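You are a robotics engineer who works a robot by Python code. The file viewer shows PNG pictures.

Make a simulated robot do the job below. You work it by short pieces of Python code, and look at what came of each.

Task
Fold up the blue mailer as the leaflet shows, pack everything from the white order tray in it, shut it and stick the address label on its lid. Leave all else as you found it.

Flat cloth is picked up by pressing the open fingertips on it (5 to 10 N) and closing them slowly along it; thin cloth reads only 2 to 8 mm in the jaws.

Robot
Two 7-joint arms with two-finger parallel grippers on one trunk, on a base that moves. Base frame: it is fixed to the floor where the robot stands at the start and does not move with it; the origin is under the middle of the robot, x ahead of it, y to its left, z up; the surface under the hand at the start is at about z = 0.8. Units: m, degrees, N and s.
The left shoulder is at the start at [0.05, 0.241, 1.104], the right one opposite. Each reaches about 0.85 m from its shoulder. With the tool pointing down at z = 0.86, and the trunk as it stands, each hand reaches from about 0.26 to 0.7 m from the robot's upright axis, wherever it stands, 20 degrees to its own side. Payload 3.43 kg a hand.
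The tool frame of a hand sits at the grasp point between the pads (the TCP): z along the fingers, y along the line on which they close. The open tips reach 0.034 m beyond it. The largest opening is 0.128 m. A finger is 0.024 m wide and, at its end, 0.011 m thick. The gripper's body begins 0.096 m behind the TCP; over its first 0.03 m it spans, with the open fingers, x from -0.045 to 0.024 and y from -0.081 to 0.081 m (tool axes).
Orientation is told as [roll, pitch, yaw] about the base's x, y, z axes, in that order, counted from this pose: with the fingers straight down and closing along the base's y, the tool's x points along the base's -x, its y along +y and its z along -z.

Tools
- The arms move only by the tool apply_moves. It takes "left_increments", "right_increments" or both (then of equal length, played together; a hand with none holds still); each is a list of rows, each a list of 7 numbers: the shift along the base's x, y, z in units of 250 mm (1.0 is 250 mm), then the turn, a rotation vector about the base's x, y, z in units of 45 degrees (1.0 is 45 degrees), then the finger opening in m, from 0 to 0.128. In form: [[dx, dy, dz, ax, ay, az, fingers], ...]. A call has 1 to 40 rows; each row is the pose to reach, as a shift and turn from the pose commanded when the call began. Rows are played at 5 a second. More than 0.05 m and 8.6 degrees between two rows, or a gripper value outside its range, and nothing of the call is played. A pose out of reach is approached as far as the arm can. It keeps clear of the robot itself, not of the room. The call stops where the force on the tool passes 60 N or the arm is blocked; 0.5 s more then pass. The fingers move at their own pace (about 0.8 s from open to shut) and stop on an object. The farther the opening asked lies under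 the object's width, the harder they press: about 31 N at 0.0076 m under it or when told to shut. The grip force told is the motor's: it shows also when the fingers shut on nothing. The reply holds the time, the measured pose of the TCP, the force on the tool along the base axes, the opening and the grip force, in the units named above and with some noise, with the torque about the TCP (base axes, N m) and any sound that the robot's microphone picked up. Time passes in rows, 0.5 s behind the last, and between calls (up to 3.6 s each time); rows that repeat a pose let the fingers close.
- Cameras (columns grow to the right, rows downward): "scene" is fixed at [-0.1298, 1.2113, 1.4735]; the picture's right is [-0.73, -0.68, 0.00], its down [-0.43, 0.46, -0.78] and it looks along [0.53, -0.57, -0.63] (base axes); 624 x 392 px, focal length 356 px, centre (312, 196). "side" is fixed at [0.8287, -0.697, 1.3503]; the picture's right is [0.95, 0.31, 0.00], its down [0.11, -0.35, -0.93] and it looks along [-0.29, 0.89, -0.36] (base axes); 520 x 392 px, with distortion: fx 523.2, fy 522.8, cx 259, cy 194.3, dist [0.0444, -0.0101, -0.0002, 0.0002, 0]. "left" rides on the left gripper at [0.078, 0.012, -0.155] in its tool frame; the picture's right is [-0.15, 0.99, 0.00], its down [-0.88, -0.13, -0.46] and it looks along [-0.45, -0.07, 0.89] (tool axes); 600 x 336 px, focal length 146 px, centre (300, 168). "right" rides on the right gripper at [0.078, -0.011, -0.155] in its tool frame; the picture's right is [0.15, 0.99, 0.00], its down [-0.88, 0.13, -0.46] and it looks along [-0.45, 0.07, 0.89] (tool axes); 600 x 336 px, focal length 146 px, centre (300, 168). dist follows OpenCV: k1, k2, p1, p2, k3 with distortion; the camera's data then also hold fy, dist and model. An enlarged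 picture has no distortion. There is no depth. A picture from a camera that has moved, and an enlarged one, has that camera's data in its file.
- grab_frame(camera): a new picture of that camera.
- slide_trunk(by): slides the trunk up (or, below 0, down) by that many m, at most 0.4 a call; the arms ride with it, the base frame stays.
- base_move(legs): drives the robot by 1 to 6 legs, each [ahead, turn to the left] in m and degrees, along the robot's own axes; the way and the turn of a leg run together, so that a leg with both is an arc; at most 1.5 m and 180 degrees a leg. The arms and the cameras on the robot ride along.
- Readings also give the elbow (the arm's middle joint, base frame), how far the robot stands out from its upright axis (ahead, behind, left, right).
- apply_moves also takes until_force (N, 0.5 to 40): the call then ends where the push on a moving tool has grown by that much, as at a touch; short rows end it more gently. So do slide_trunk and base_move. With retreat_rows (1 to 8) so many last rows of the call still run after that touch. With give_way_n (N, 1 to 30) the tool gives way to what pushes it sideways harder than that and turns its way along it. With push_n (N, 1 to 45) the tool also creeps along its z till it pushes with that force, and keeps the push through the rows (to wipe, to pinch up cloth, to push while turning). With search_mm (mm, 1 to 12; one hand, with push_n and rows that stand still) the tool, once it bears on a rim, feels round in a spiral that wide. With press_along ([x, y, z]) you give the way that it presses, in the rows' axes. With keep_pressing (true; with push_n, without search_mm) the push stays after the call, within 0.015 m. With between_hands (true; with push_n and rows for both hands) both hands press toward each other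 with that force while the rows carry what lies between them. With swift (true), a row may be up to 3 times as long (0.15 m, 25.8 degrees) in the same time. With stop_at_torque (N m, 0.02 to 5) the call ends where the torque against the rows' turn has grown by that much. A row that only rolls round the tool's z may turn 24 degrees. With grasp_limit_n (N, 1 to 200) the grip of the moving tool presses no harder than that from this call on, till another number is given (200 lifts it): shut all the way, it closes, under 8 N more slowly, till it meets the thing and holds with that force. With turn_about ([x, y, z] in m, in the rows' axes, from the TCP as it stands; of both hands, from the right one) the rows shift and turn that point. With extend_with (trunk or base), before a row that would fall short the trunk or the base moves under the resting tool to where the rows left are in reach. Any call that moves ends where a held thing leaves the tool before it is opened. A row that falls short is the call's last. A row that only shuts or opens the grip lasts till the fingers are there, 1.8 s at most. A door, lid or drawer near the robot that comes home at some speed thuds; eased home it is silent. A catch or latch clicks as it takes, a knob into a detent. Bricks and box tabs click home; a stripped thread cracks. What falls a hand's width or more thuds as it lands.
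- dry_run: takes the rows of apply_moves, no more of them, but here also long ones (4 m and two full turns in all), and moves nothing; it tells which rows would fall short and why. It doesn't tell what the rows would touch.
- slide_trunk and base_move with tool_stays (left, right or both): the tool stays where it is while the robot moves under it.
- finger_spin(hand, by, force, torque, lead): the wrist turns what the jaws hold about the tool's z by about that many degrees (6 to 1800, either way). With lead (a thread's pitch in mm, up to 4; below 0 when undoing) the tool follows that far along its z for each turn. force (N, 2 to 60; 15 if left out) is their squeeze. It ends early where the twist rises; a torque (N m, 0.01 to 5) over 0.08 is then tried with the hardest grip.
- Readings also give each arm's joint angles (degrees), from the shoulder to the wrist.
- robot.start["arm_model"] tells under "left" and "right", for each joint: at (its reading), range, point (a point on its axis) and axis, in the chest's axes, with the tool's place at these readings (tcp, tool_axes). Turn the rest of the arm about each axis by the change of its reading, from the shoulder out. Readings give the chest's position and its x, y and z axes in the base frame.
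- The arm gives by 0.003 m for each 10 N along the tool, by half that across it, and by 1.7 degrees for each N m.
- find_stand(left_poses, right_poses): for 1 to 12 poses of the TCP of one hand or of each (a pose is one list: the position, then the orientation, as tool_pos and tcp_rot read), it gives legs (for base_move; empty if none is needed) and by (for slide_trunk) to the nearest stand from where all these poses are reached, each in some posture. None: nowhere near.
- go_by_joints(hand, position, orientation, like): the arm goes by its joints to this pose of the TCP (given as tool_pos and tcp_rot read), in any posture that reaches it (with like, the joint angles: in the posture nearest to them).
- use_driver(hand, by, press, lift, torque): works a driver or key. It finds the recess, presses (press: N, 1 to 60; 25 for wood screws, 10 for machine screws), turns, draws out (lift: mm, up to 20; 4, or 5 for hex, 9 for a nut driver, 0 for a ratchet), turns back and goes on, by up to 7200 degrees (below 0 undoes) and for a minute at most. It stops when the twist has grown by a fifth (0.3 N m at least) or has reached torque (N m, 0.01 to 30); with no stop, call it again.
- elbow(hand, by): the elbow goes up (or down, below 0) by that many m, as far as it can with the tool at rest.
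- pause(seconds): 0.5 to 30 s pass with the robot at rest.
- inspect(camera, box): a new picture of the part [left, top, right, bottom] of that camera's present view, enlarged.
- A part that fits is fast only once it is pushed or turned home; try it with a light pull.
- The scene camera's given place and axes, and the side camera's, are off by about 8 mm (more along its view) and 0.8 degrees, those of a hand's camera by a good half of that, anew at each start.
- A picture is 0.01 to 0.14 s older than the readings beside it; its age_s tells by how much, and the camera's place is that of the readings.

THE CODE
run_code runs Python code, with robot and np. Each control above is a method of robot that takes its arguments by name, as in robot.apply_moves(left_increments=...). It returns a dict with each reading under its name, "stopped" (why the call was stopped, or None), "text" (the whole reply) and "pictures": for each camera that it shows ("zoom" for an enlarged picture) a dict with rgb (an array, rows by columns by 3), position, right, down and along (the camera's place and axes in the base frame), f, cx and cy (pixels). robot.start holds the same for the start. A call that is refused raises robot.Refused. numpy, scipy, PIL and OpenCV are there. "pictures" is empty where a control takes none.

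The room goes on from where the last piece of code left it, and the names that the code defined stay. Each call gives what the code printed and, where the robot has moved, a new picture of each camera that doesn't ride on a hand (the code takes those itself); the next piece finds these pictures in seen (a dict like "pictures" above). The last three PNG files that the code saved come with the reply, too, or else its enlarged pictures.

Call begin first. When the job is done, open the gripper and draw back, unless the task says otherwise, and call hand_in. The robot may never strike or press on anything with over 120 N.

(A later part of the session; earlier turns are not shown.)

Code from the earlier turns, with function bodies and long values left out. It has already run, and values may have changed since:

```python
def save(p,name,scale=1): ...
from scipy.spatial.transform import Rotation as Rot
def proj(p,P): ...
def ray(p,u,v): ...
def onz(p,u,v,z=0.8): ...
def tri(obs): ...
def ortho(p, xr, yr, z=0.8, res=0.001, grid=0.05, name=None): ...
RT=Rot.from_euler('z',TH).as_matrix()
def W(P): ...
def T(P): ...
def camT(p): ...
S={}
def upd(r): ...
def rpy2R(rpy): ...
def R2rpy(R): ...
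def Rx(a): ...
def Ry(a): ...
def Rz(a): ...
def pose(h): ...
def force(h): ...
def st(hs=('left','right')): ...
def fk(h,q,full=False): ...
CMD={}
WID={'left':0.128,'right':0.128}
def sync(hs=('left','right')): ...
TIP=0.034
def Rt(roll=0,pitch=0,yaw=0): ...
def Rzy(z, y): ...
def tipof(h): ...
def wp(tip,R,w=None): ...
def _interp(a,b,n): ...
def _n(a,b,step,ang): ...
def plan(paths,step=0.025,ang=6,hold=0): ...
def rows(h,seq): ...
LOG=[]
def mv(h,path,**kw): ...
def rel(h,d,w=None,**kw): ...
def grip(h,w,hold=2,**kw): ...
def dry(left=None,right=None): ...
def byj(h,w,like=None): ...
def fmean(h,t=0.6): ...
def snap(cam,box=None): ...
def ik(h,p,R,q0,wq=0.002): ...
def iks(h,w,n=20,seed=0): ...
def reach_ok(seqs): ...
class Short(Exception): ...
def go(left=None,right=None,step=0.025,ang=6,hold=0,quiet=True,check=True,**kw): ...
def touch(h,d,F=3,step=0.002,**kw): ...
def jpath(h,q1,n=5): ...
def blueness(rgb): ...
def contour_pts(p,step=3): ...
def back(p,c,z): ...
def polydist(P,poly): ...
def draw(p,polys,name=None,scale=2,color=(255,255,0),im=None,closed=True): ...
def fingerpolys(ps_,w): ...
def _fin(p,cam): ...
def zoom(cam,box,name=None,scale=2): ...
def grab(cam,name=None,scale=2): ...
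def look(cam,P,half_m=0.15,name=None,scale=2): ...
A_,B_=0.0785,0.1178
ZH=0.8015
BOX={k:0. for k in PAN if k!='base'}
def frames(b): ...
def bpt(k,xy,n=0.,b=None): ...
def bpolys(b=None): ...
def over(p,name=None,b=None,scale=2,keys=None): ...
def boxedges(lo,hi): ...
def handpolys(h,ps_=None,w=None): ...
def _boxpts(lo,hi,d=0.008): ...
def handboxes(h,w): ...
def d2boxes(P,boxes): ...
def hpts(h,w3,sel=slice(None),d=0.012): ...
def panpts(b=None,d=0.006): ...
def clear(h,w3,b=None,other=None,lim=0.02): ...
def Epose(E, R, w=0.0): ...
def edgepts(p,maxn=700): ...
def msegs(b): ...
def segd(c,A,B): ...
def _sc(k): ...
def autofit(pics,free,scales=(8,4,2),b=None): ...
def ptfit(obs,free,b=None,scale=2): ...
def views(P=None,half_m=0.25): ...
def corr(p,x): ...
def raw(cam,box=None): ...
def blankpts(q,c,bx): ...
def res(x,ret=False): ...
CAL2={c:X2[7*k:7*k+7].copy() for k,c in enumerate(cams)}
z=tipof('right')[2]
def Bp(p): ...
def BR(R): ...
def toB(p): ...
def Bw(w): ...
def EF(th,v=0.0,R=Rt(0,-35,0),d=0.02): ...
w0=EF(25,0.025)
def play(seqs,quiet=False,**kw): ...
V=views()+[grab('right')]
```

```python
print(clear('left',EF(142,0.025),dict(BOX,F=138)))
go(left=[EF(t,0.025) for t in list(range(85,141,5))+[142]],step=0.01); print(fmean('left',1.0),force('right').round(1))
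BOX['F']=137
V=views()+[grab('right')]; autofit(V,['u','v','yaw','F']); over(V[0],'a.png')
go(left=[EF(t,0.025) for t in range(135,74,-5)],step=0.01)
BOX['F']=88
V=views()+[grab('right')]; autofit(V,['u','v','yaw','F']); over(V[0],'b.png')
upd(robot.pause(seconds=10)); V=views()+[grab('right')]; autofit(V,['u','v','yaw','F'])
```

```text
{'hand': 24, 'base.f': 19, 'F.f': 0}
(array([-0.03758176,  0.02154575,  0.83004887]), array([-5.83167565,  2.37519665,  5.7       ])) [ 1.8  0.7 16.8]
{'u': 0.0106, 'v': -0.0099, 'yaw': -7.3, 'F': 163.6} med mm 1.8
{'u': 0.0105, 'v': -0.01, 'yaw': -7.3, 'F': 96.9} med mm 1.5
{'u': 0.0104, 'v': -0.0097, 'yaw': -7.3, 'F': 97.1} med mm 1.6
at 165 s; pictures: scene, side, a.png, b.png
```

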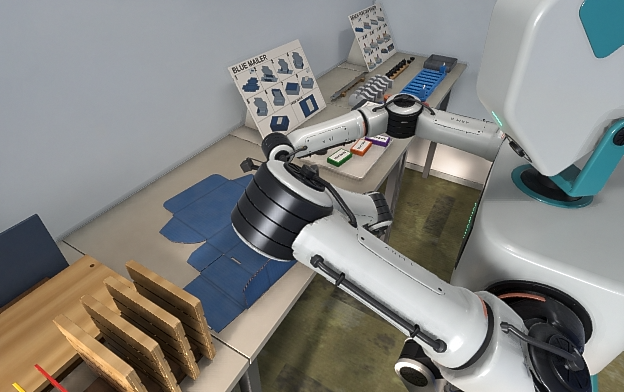

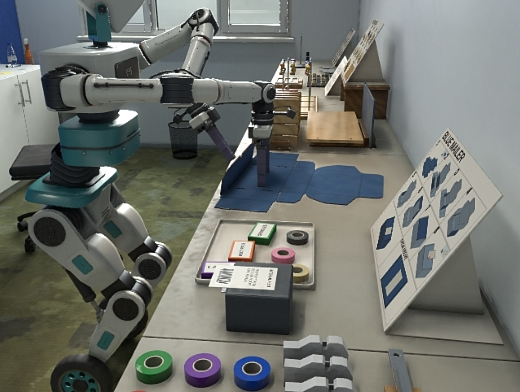

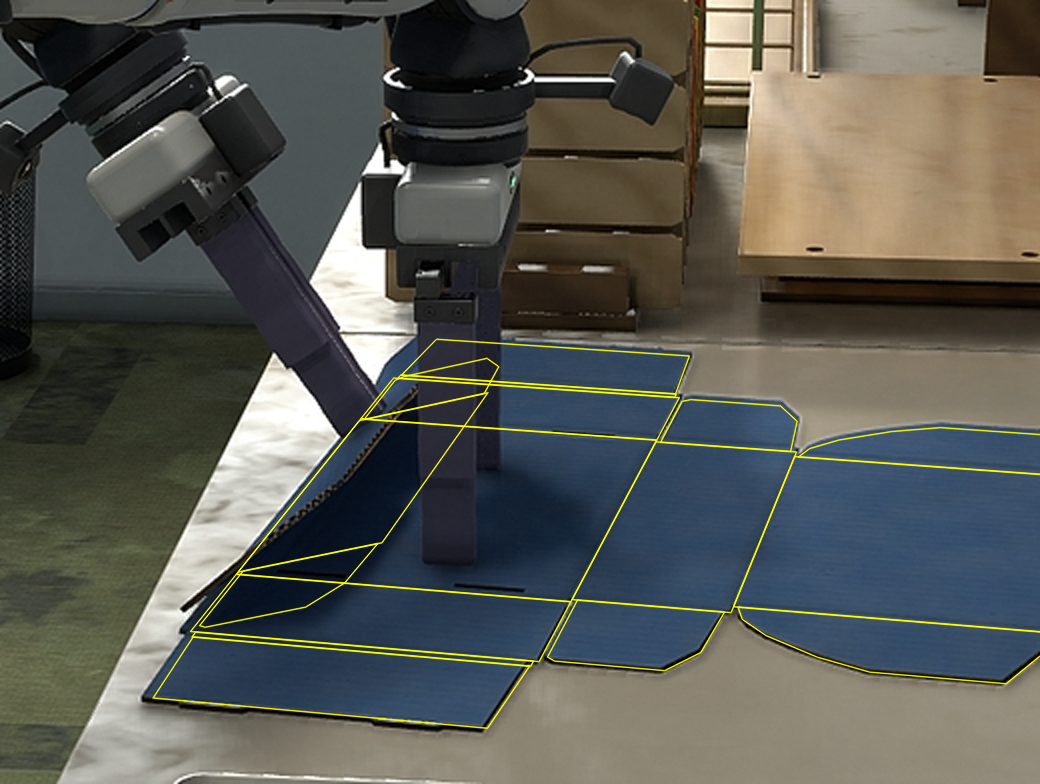

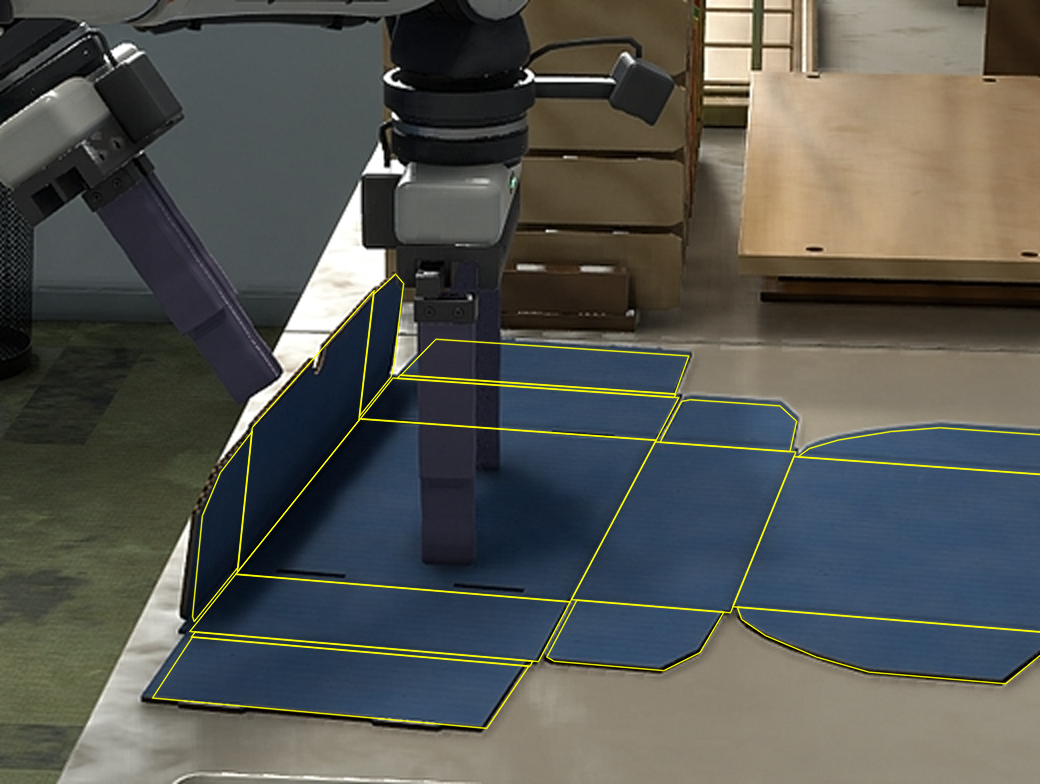

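```python
def EFback(th,v=0.03,R=Rt(0,-35,0),d=0.016,gap=0.0):
    hg=np.array([-A_,v,ZH]); t=np.radians(th); e=np.array([-np.cos(t),0,np.sin(t)]); n=np.array([np.sin(t),0,np.cos(t)])
    C=hg+0.0715*e+0.0015*n
    return Bw(wp(C+d*R[:,2]-(0.012+gap)*R[:,0],R,0.0))
def up(w,dz): return (w[0]+[0,0,dz],w[1],w[2])
def off(w,d): return (w[0]+np.array(d,float),w[1],w[2])
w=EFback(97,gap=0.004); w1=(w[0]-0.035*w[1][:,2],w[1],0)
print(clear('left',w),clear('left',w1))
go(left=[up(EF(75,0.03),0.06),w1,w],step=0.012)
def fitF(keys,guess,extra=('right',),name=None):
    BOX.update(guess); V=views()+[grab(c) for c in extra]; autofit(V,['u','v','yaw']+keys)
    if name: over(V[0],name)
    return V
for tgt in (60,):
    go(left=[EFback(t) for t in range(95,tgt-1,-5)],step=0.008); print(fmean('left'))
    fitF(['F'],{'F':tgt},name='a.png')
    go(left=[EFback(t) for t in range(tgt+5,96,5)]+[w],step=0.008)
    fitF(['F'],{'F':92},name='b.png')
```

```text
{'hand': 21, 'F.f': 5} {'hand': 32, 'F.f': 19}
(array([-0.07898584,  0.03045271,  0.85771488]), array([ 1.13141617, -0.44709892,  0.3       ]))
{'u': 0.0105, 'v': -0.0099, 'yaw': -7.3, 'F': 58.5} med mm 1.4
{'u': 0.0101, 'v': -0.0096, 'yaw': -7.4, 'F': 74.1} med mm 1.5
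at 172 s; pictures: scene, side, a.png, b.png
```

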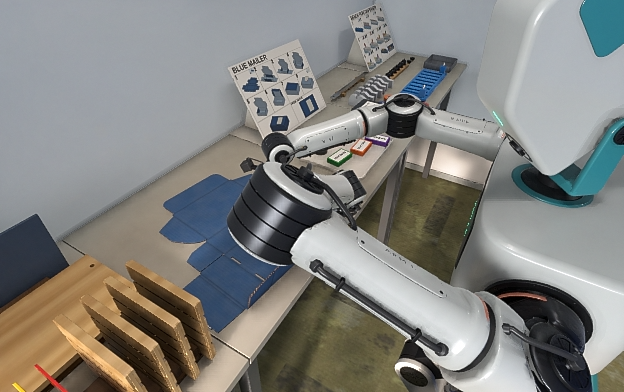

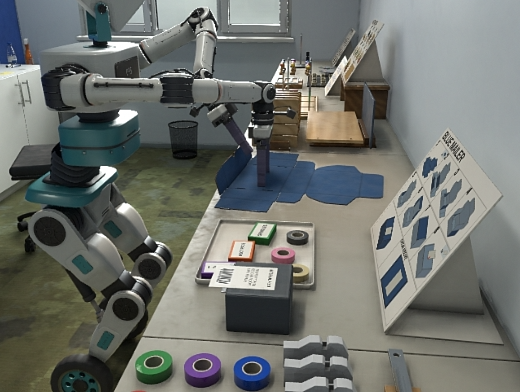

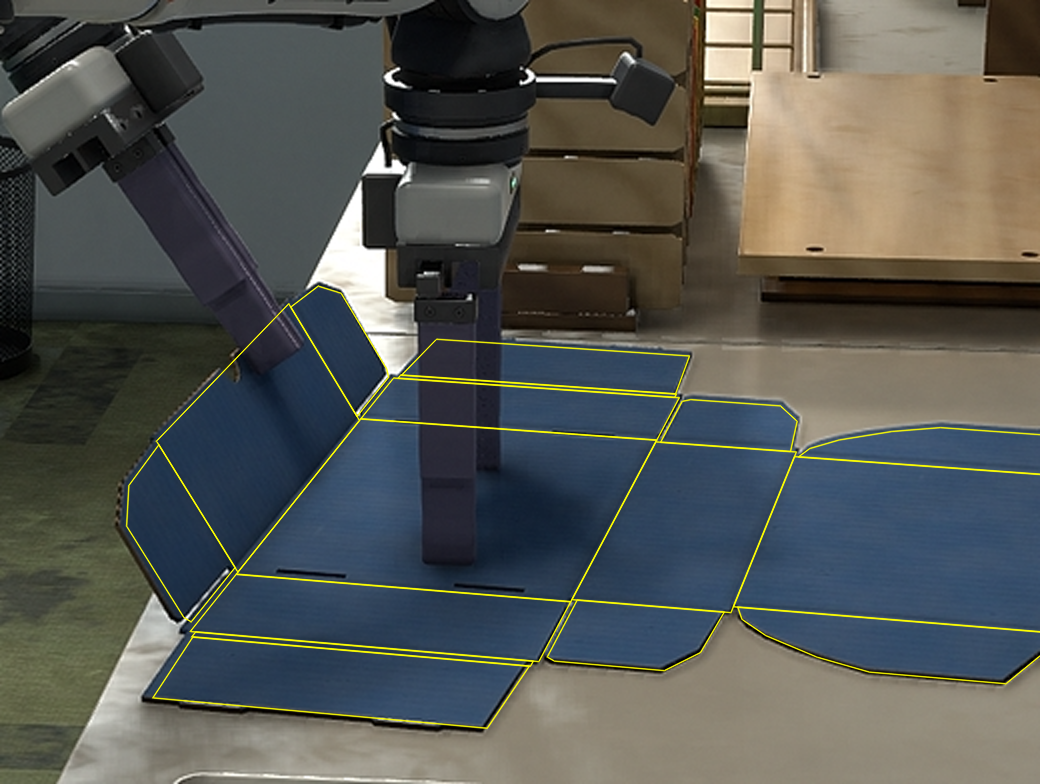

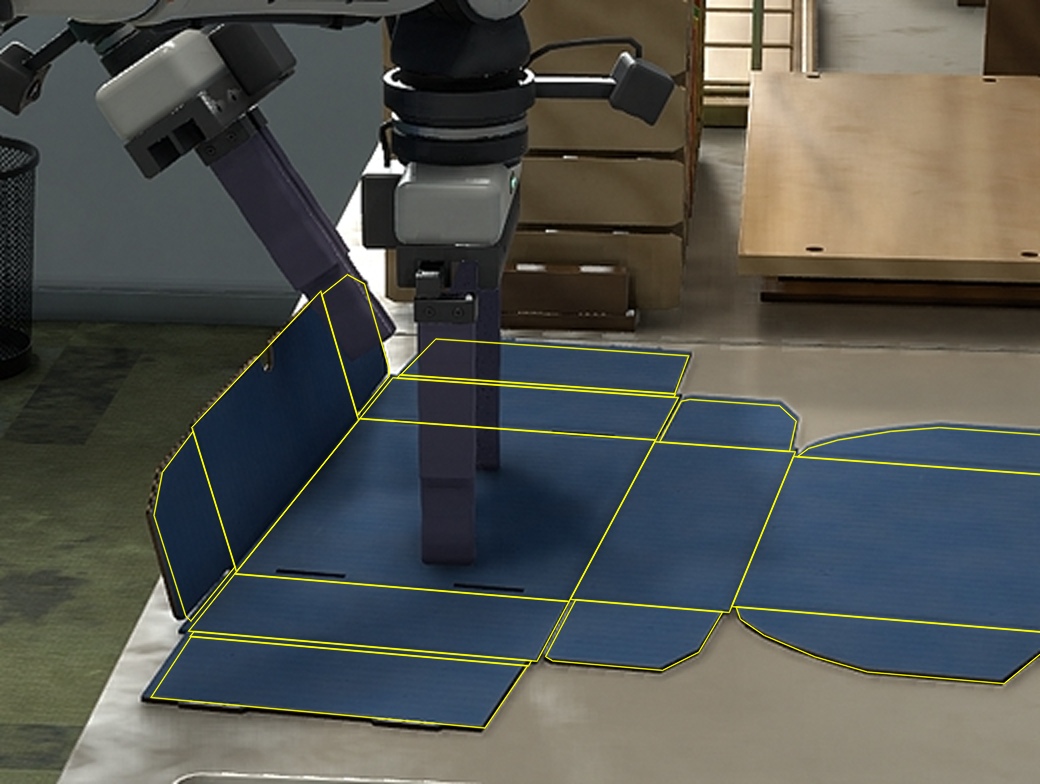

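```python
go(left=[w1,up(EF(60,0.025),0.06),EF(62,0.025)],step=0.012)
go(left=[EF(t,0.025) for t in list(range(65,136,5))+[136]],step=0.01); print(fmean('left',1.0),force('right').round(1))
go(left=[EF(t,0.025) for t in range(130,74,-5)],step=0.01)
fitF(['F'],{'F':88},name='b.png');
```

```text
(array([-0.04112127,  0.02246341,  0.83301501]), array([-4.337139 ,  1.2366185,  3.3      ])) [ 1.2 -0.5 17.8]
{'u': 0.0104, 'v': -0.0099, 'yaw': -7.3, 'F': 94.8} med mm 1.6
at 182 s; pictures: scene, side, b.png
```

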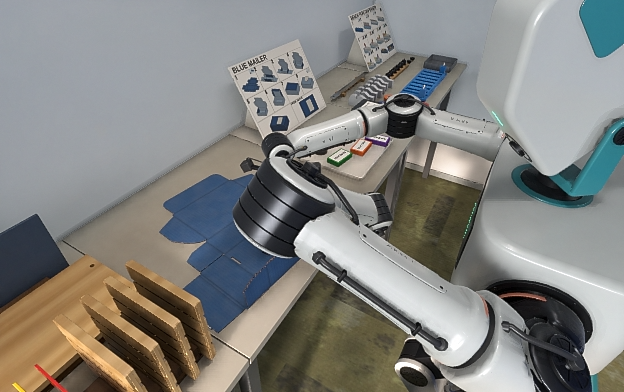

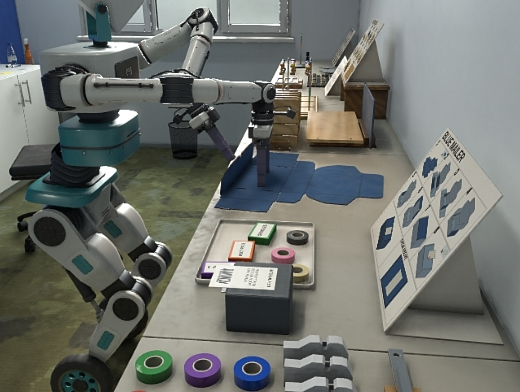

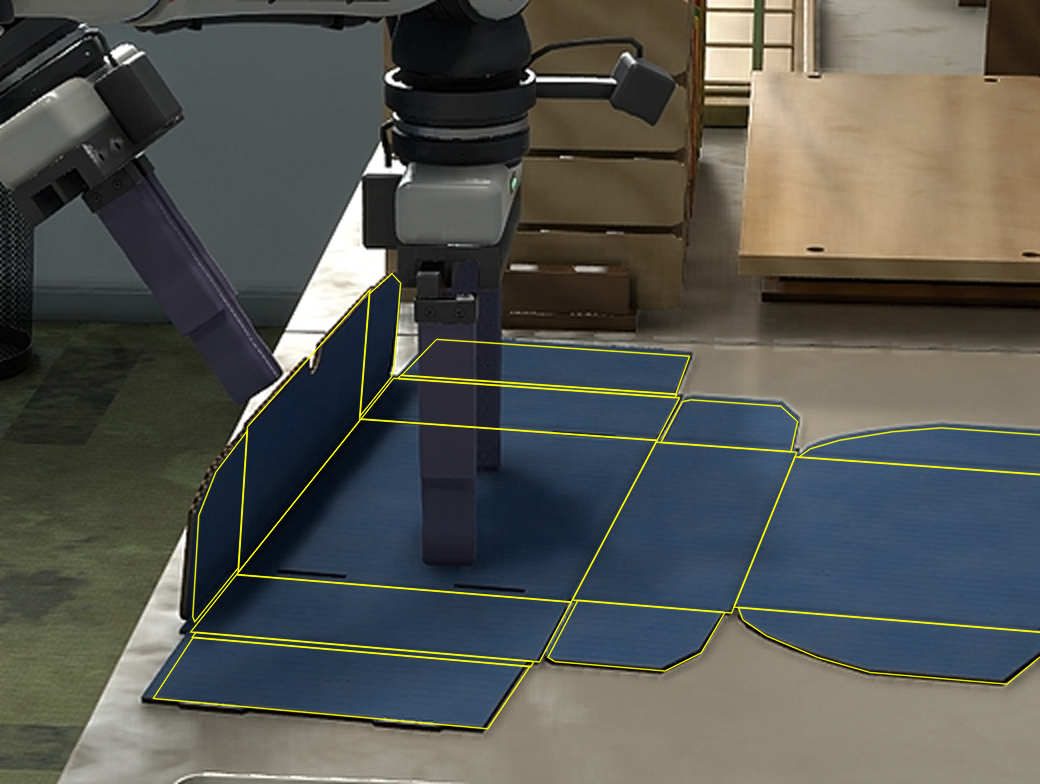

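```python
w=EFback(97,gap=0.004); w1=(w[0]-0.035*w[1][:,2],w[1],0)
go(left=[up(EF(75,0.03),0.06),w1,w],step=0.012)
for tgt in (84,80,76,72):
    go(left=[EFback(t) for t in list(range(94,tgt,-4))+[tgt]],step=0.008,hold=2)
    go(left=[EFback(t) for t in range(tgt+4,96,5)]+[w],step=0.008)
    print(tgt); fitF(['F'],{'F':92},name='b.png')
    if BOX['F']<91: break
```

```text
84
{'u': 0.0105, 'v': -0.0098, 'yaw': -7.3, 'F': 82.4} med mm 1.5
at 188 s; pictures: scene, side, b.png
```

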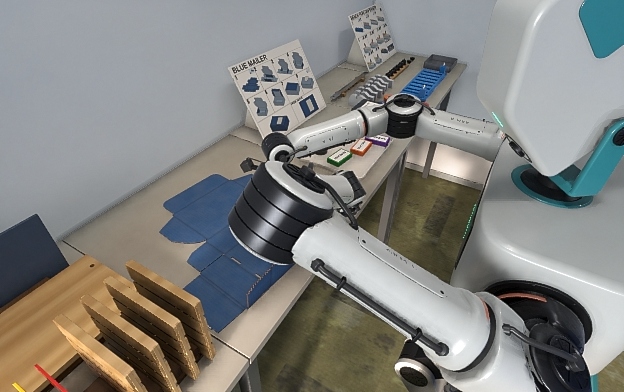

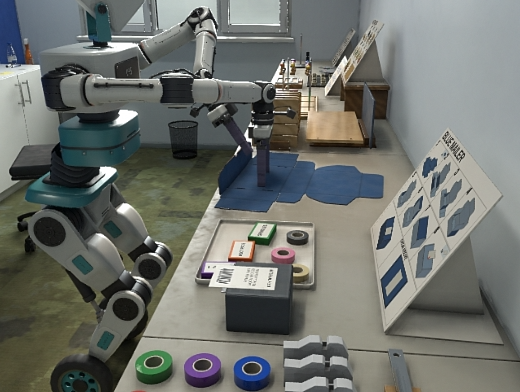

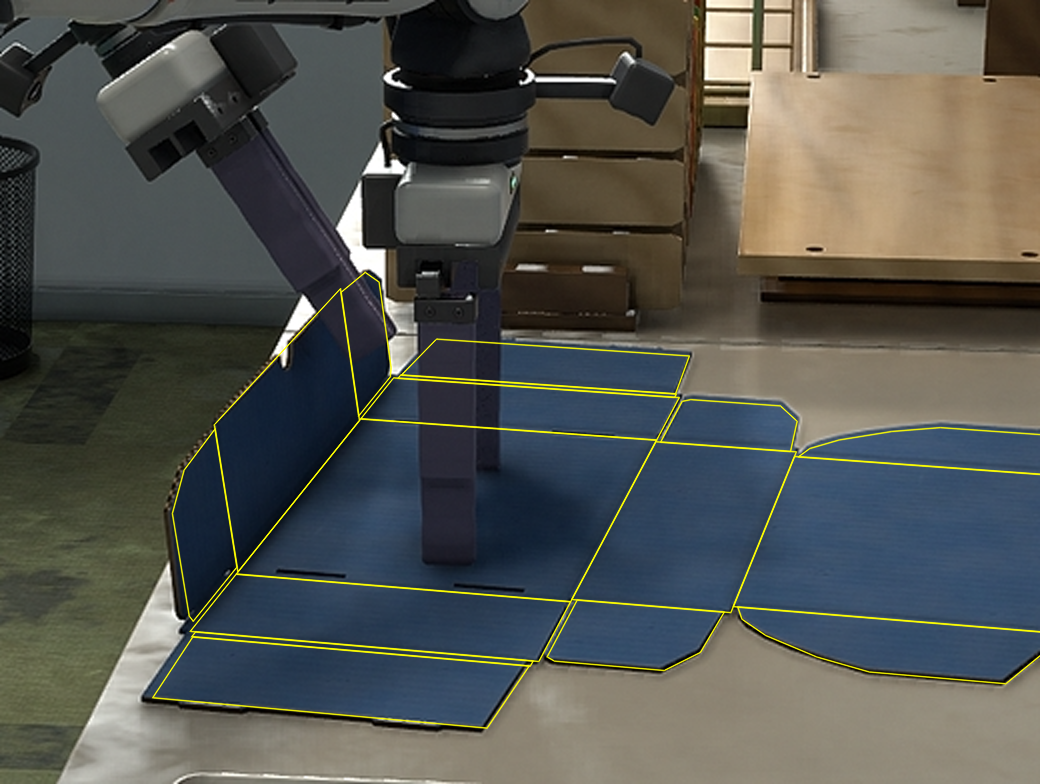

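```python
go(left=[w1,up(EF(70,0.025),0.06),EF(72,0.025)],step=0.012)
go(left=[EF(t,0.025) for t in (78,84,88,91)],step=0.004,hold=2)
go(left=[EF(t,0.025) for t in (85,75)],step=0.008)
fitF(['F'],{'F':89},name='b.png');
go(left=[up(EF(70,0.025),0.10),wp([-0.10,0.22,1.0],Rt())])
st()
```

```text
{'u': 0.0104, 'v': -0.0099, 'yaw': -7.3, 'F': 88.9} med mm 1.7
left tcp [-0.0998  0.222   1.0352] tip [-0.0998  0.2223  1.0012] rpy [ 0.4  0.1 -0.3] F [ 0.1 -1.5  0.6] M [-0.01 -0.02 -0.02] w 0.0 g 24.6 q [131, 42, -116, 98, -60, 90, -131]
right tcp [ 0.0141 -0.03    0.8369] tip [ 0.0143 -0.0301  0.8029] rpy [ 1.000e-01  3.000e-01 -1.799e+02] F [ 0.2  0.8 18.8] M [-0.14  0.11 -0.07] w 0.1253 g 0.1 q [92, 6, -101, 58, -83, 81, 52]
at 197 s; pictures: scene, side, b.png
```

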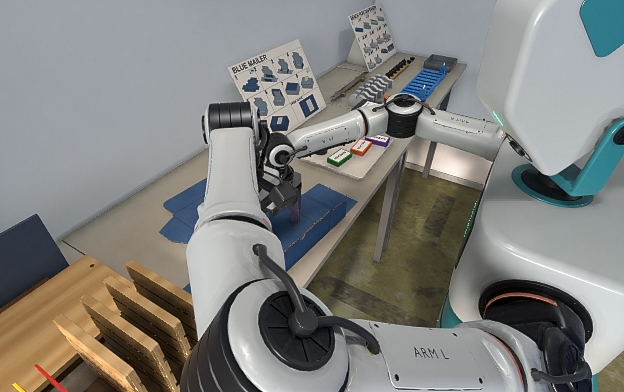

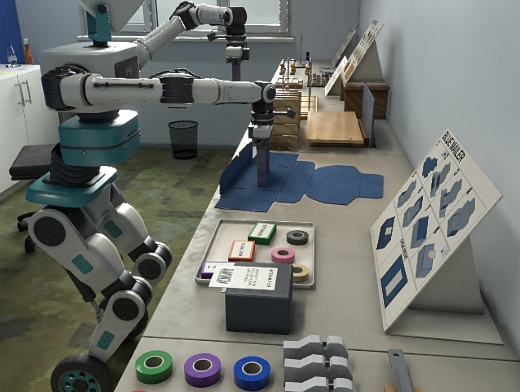

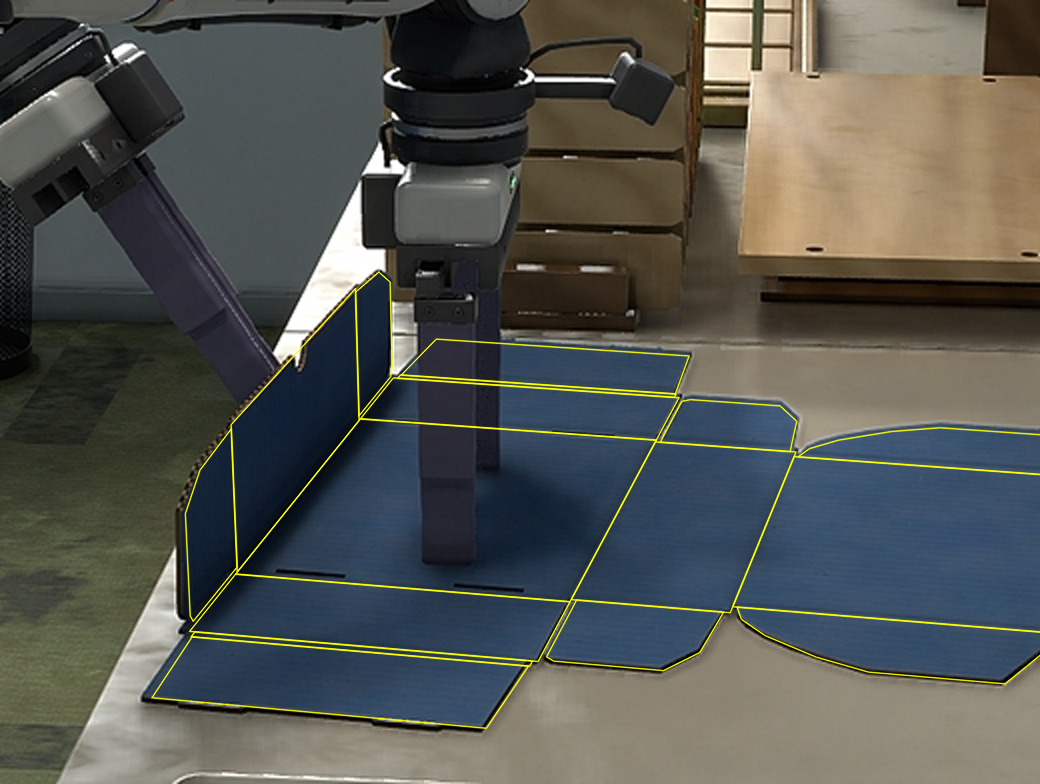

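```python
rel('right',[0,0,0.13])
Rg=Rt(0,0,-90)
def pinchF(v=0.0,z=0.835,w=0.04): return Bw(wp([-A_-0.0005,v,z],Rg,w))
go(right=[up(pinchF(),0.09),pinchF()],hold=1)
grip('right',0.0,hold=3); st(['right'])
old=dict(BOX); BOX.update(u=-0.06,v=-0.045,yaw=0.0)
go(right=pinchF(w=0.0),step=0.008,ang=1.5,hold=2); st(['right'])
grip('right',0.03,hold=2); rel('right',[0,0,0.08])
V=fitF(['F'],{},name='a.png'); over(V[2],'b.png');
```

```text
right tcp [-0.0668 -0.001   0.8694] tip [-0.0669 -0.0011  0.8354] rpy [ -0.1  -0.2 -97. ] F [-0.3  0.1  0.1] M [-0.01  0.   -0.06] w 0.0031 g 31.2 q [94, 10, -95, 81, -86, 86, -13]
right tcp [-0.1376 -0.046   0.8711] tip [-0.1377 -0.0462  0.8371] rpy [ -0.1  -0.3 -90.1] F [ 0.2 -0.1 -0.6] M [ 0.03 -0.03  0.08] w 0.0031 g 30.9 q [96, 23, -96, 104, -86, 85, -8]
{'u': -0.0599, 'v': -0.0455, 'yaw': -0.0, 'F': 89.8} med mm 1.9
at 209 s; pictures: scene, side, a.png, b.png
```

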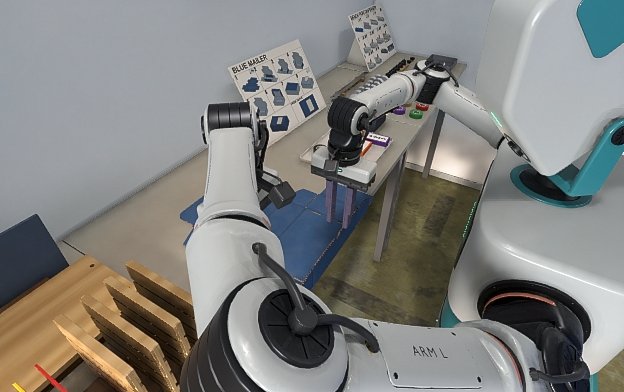

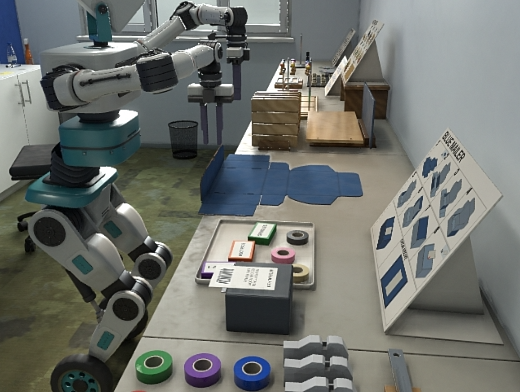

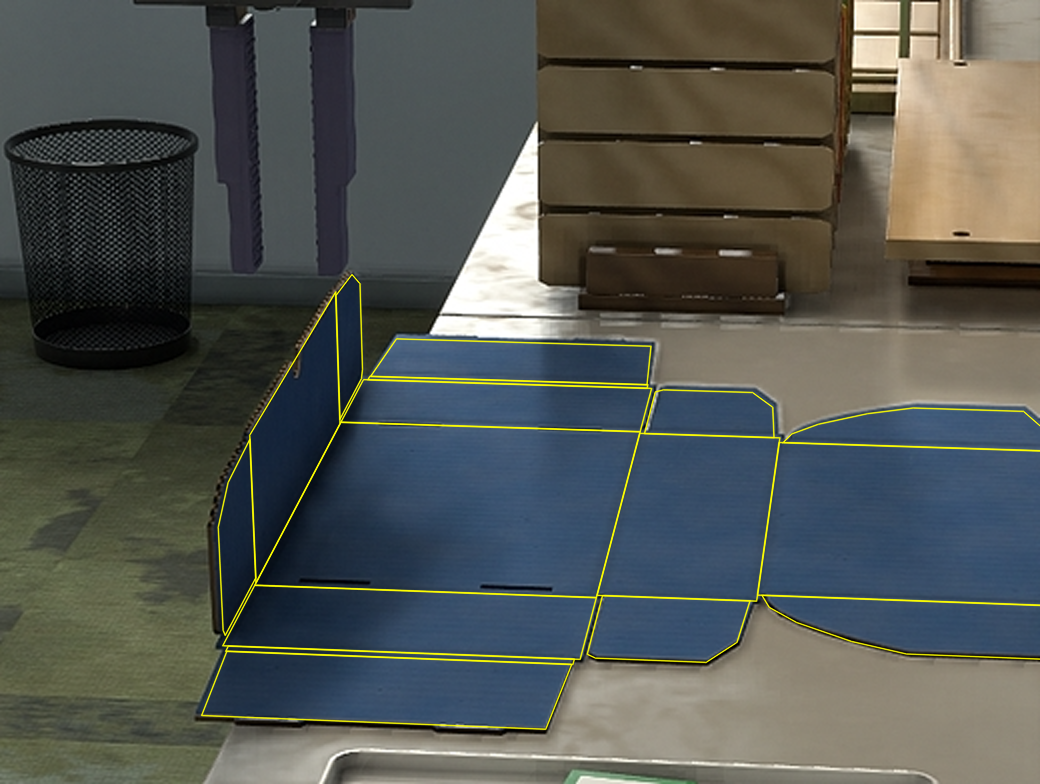

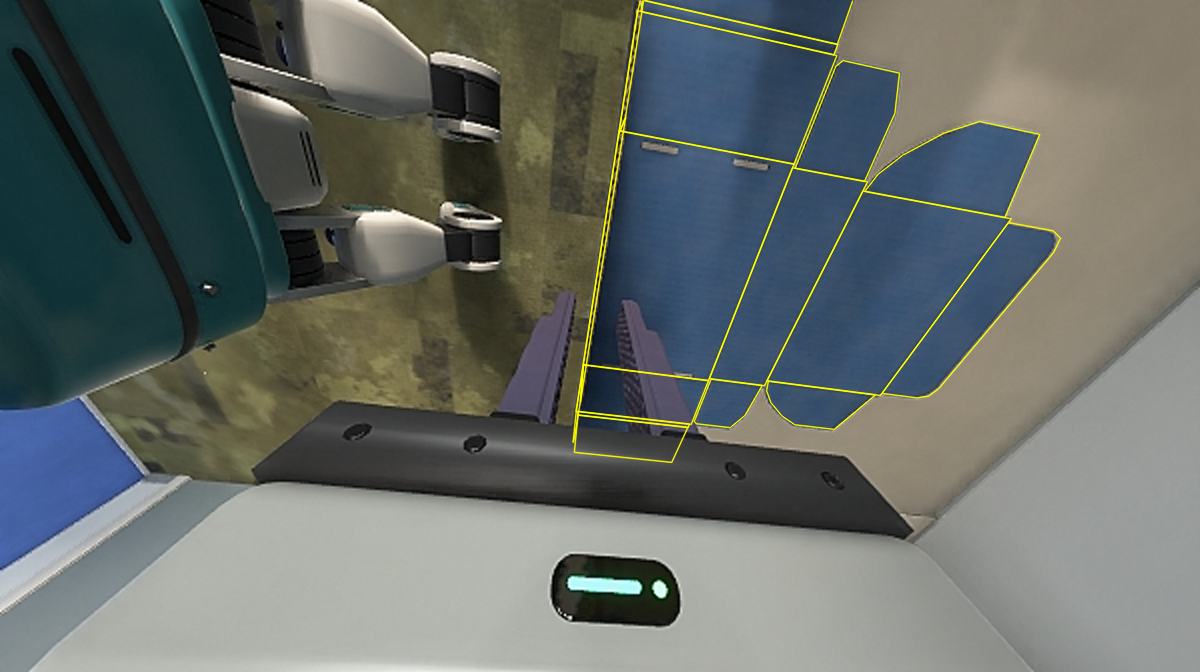

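```python
go(right=wp([-0.08,-0.20,0.95],Rt(0,0,-100),0.128),left=wp([-0.17,0.10,0.98],Rt(),0.11))
upd(robot.base_move(legs=[[0.125,0]])); sync(); print(T([*S['robot x, y, heading'][:2],0]),S['robot x, y, heading'][2])
wl=Bw(wp([0.0,0.03,0.815],Rt(),0.11))
go(left=[up(wl,0.10),wl])
touch('left',[0,0,-0.02],4); rel('left',[0,0,-0.010]); print(fmean('left'))
# hook pose: far pad behind the right dust flap's slanted edge
nrm=np.array([0.945,-0.327,0]); cpt=np.array([0.2865,-0.143,0.0])
al=np.radians(3); zt=-nrm*np.sin(al)+np.array([0,0,-np.cos(al)])
RK=Rzy(zt,nrm); print(R2rpy(RK))
def hook(C,w=0.128,R=RK): # C = inner tip edge of the far finger
    return Bw(wp(np.array(C)-R[:,1]*w/2,R,w))
wk=hook(cpt+nrm*0.008+[0,0,0.815]); print(clear('right',wk))
dry(right=[up(wk,0.1),wk]);
```

```text
[-4.24184684e-01 -2.89446683e-04  0.00000000e+00] 12.2
touch tip [-0.0595 -0.0168  0.8023] F [-0.7 -0.1  0.5]
(array([-0.05948317, -0.01685093,  0.8021001 ]), array([-2.4650269 ,  4.72161438, 23.6       ]))
[  -2.99993113    0.         -109.08724451]
{'table': 15, 'DR.f': 16}
every row is in reach
at 220 s; pictures: scene, side
```

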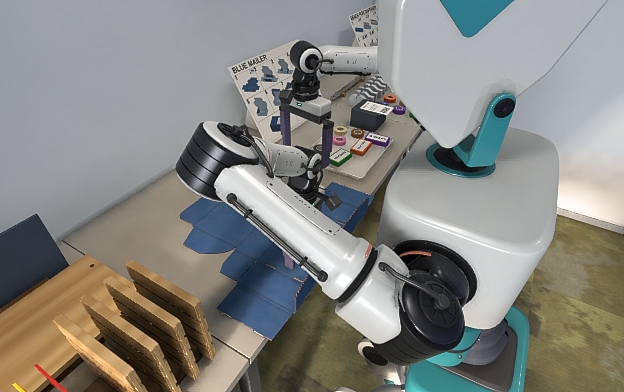

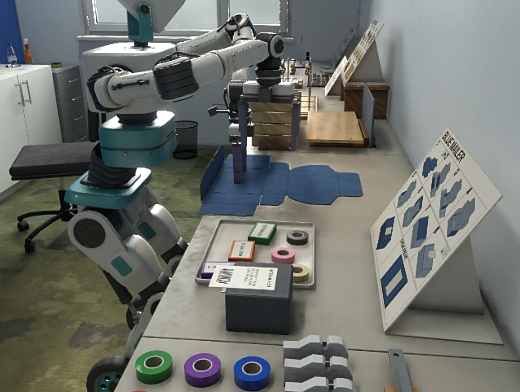

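```python
go(right=[up(wk,0.1),wk])
touch('right',[0,0,-0.02],2.5,step=0.0015)
def fing(h,s=1):
    p,R=pose(h); return p+TIP*R[:,2]+s*R[:,1]*S[h+'_width']/2
print('far finger inner edge',toB(fing('right')).round(4))
p=look('side',fing('right')+[-0.03,0,0.01],0.09,'a.png'); over(look('right',fing('right'),0.08),'b.png');
```

```text
touch tip [ 0.1751 -0.1687  0.8024] F [-0.4 -1.4  2. ]
far finger inner edge [ 0.2956 -0.1437  0.7995]
at 226 s; pictures: scene, side, a.png, b.png
```

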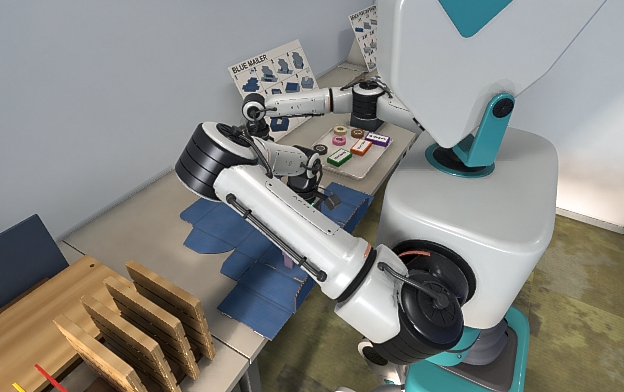

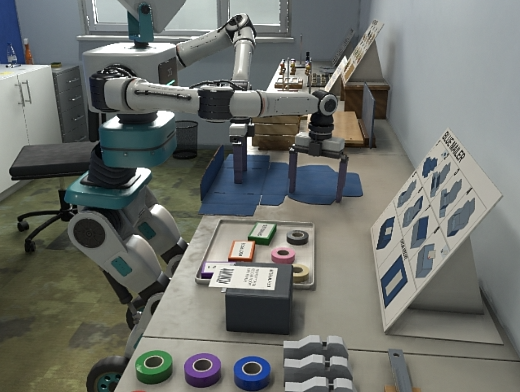

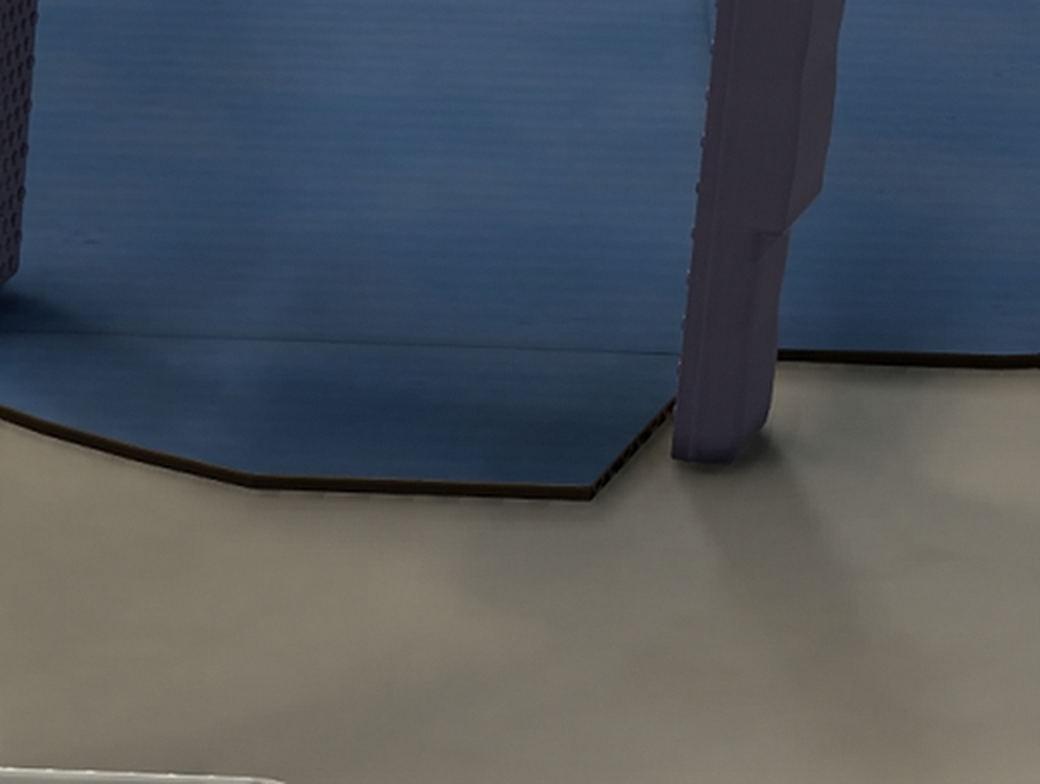

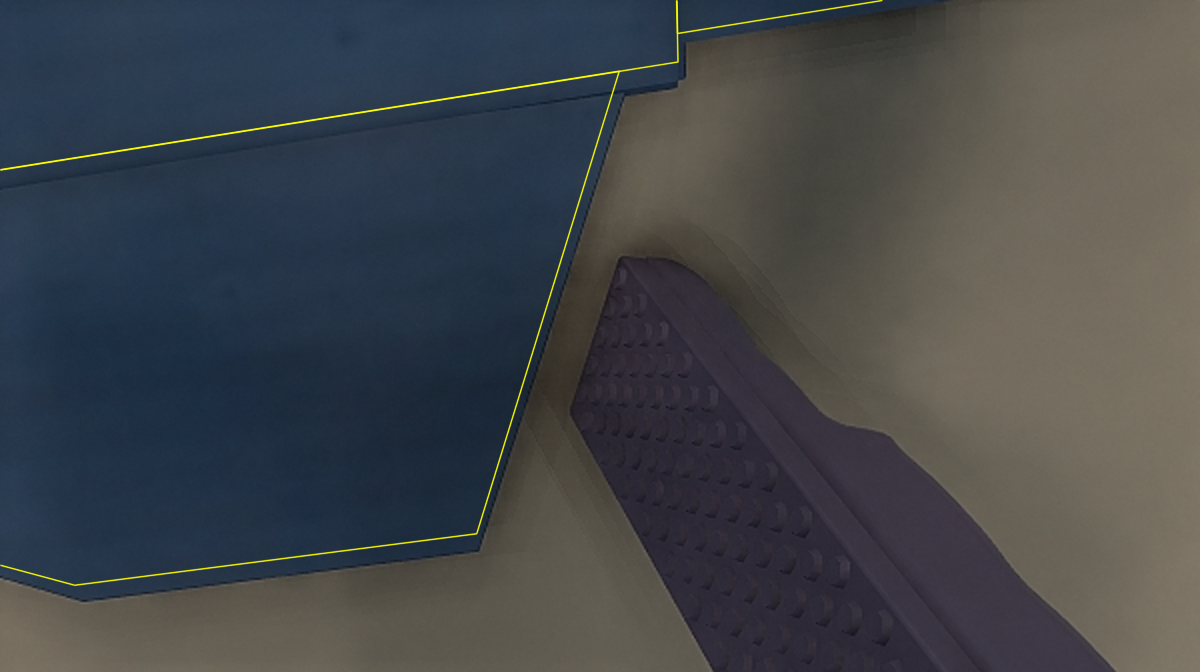

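```python
touch('right',-nrm*0.014+[0,0,0.0002],3.5,step=0.001); print(toB(fing('right')).round(4))
pa=[float(x) for x in RT@(-nrm)]
r=go(right=off((*CMD['right'],None),[-0.002,0,0.025]),step=0.002,push_n=4,press_along=pa); print(toB(fing('right')).round(4),force('right').round(1),force('left').round(1))
p=look('side',fing('right')+[-0.08,0,0.01],0.18,'a.png')
```

```text
touch tip [ 0.1693 -0.1665  0.8032] F [ 0.3 -0.2 -0.3]
[ 0.2898 -0.1417  0.8005]
[ 0.2706 -0.135   0.8248] [ 0.   0.  -0.3] [-0.2 -0.5 -0.2]
at 231 s; pictures: scene, side, a.png
```

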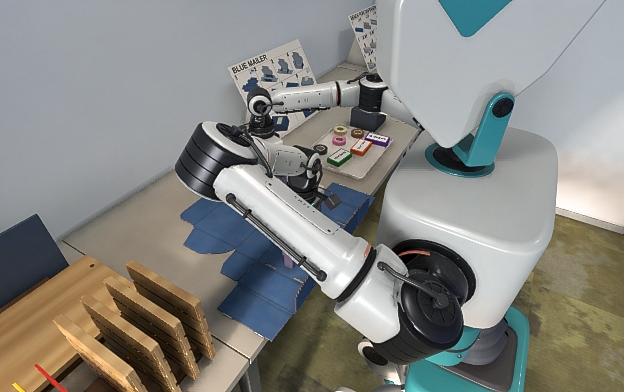

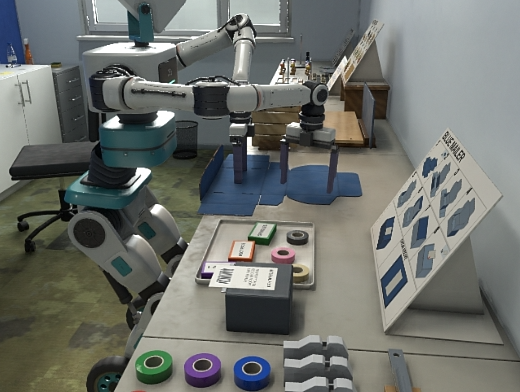

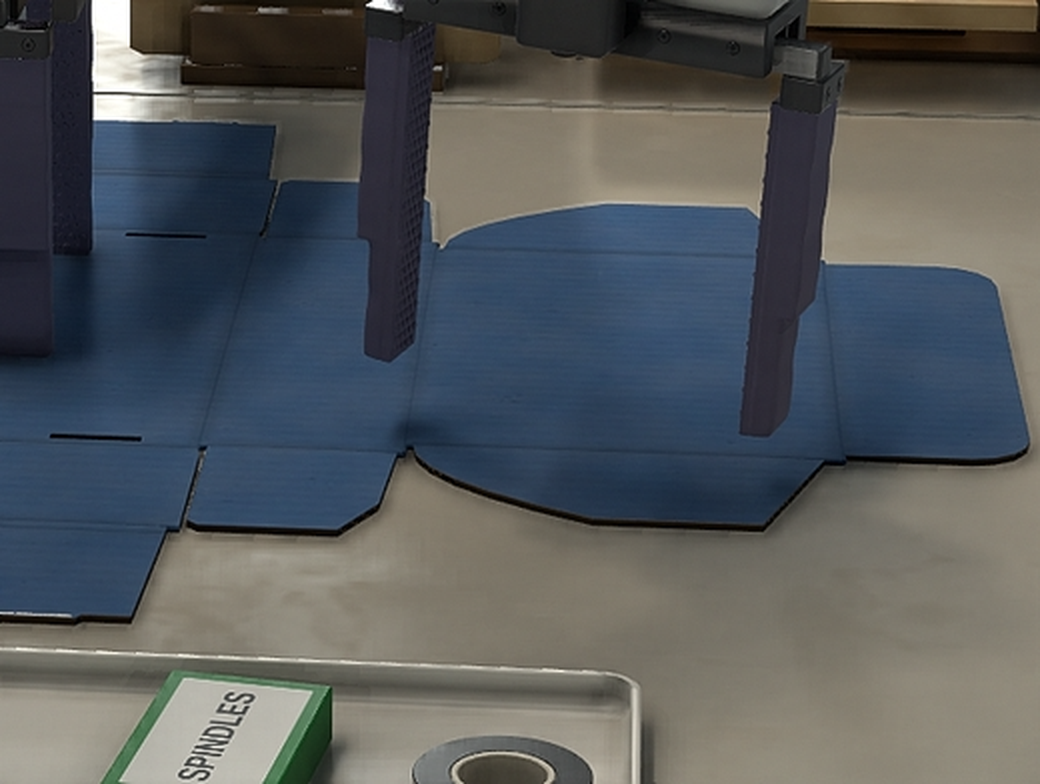

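```python
sync()
V=fitF([],{})
go(right=[up(wk,0.01),wk])
rel('left',[0,0,-0.009]); print(fmean('left'))
wk2=hook(cpt+nrm*0.008+[0,0,0.7997]); go(right=wk2,step=0.002); print(toB(fing('right')).round(4),fmean('right')[1].round(1))
for i in range(5):
    rel('right',-nrm*0.002,step=0.001); f=fmean('right')[1]; print(toB(fing('right')).round(4),f.round(1),force('left').round(1))
    if f@nrm>3.5: break
p=look('side',fing('right')+[-0.01,0,0.01],0.06,'a.png')
```

```text
{'u': -0.0616, 'v': -0.0453, 'yaw': -0.3} med mm 1.9
(array([-0.0573496 , -0.01570202,  0.80350021]), array([-1.94827348,  3.7926548 , 21.        ]))
[ 0.2938 -0.1465  0.8006] [-0.5  0.2  0.7]
[ 0.2918 -0.1463  0.8003] [-0.2 -0.5  0.1] [-2.5  3.9 20.2]
[ 0.291  -0.1461  0.8012] [0.4 0.2 1.1] [-1.6  2.3 20.2]
[ 0.288  -0.1453  0.802 ] [ 2.7 -1.  -0.1] [-1.4  3.3 20.2]
[ 0.288  -0.1452  0.802 ] [ 4.8 -1.4 -1.4] [-3.5  2.3 20.9]
at 242 s; pictures: scene, side, a.png
```

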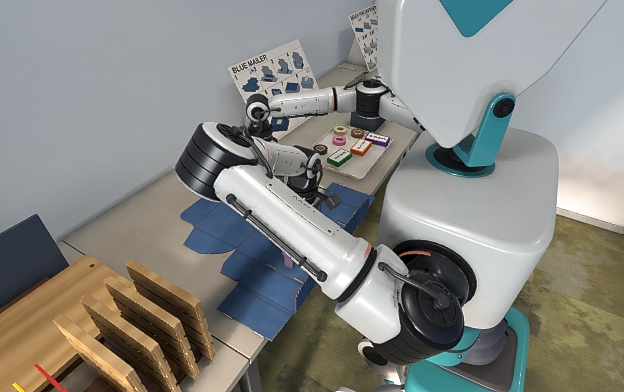

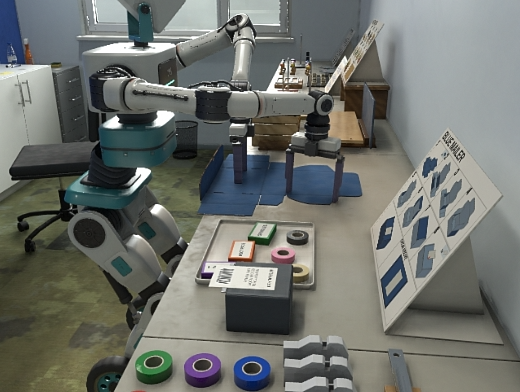

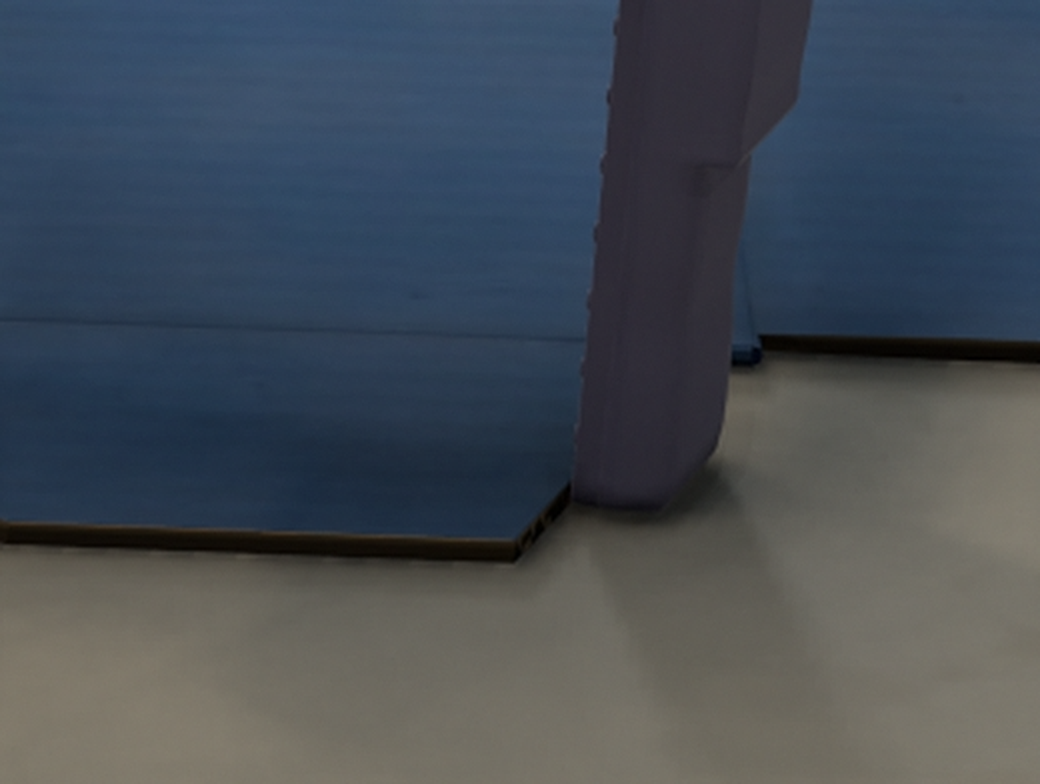

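```python
for dz,du in((0.005,-0.0005),(0.008,-0.0005),(0.012,-0.0015)):
    rel('right',[du,0,dz],step=0.002); f=fmean('right')[1]; print(toB(fing('right')).round(4),f.round(1),force('left').round(1))
    if f@nrm<1: break
p=look('side',fing('right')+[-0.08,0,0.01],0.18,'a.png')
```

```text
[ 0.2876 -0.1444  0.8059] [ 6.5 -1.2 -0.4] [-2.3  3.9 21.6]
[ 0.2873 -0.1457  0.8137] [ 5.5 -2.5 -0.4] [-3.   4.3 21.4]
[ 0.2864 -0.1462  0.8255] [ 5.3 -0.8  0. ] [-3.9  3.7 20.5]
at 248 s; pictures: scene, side, a.png
```

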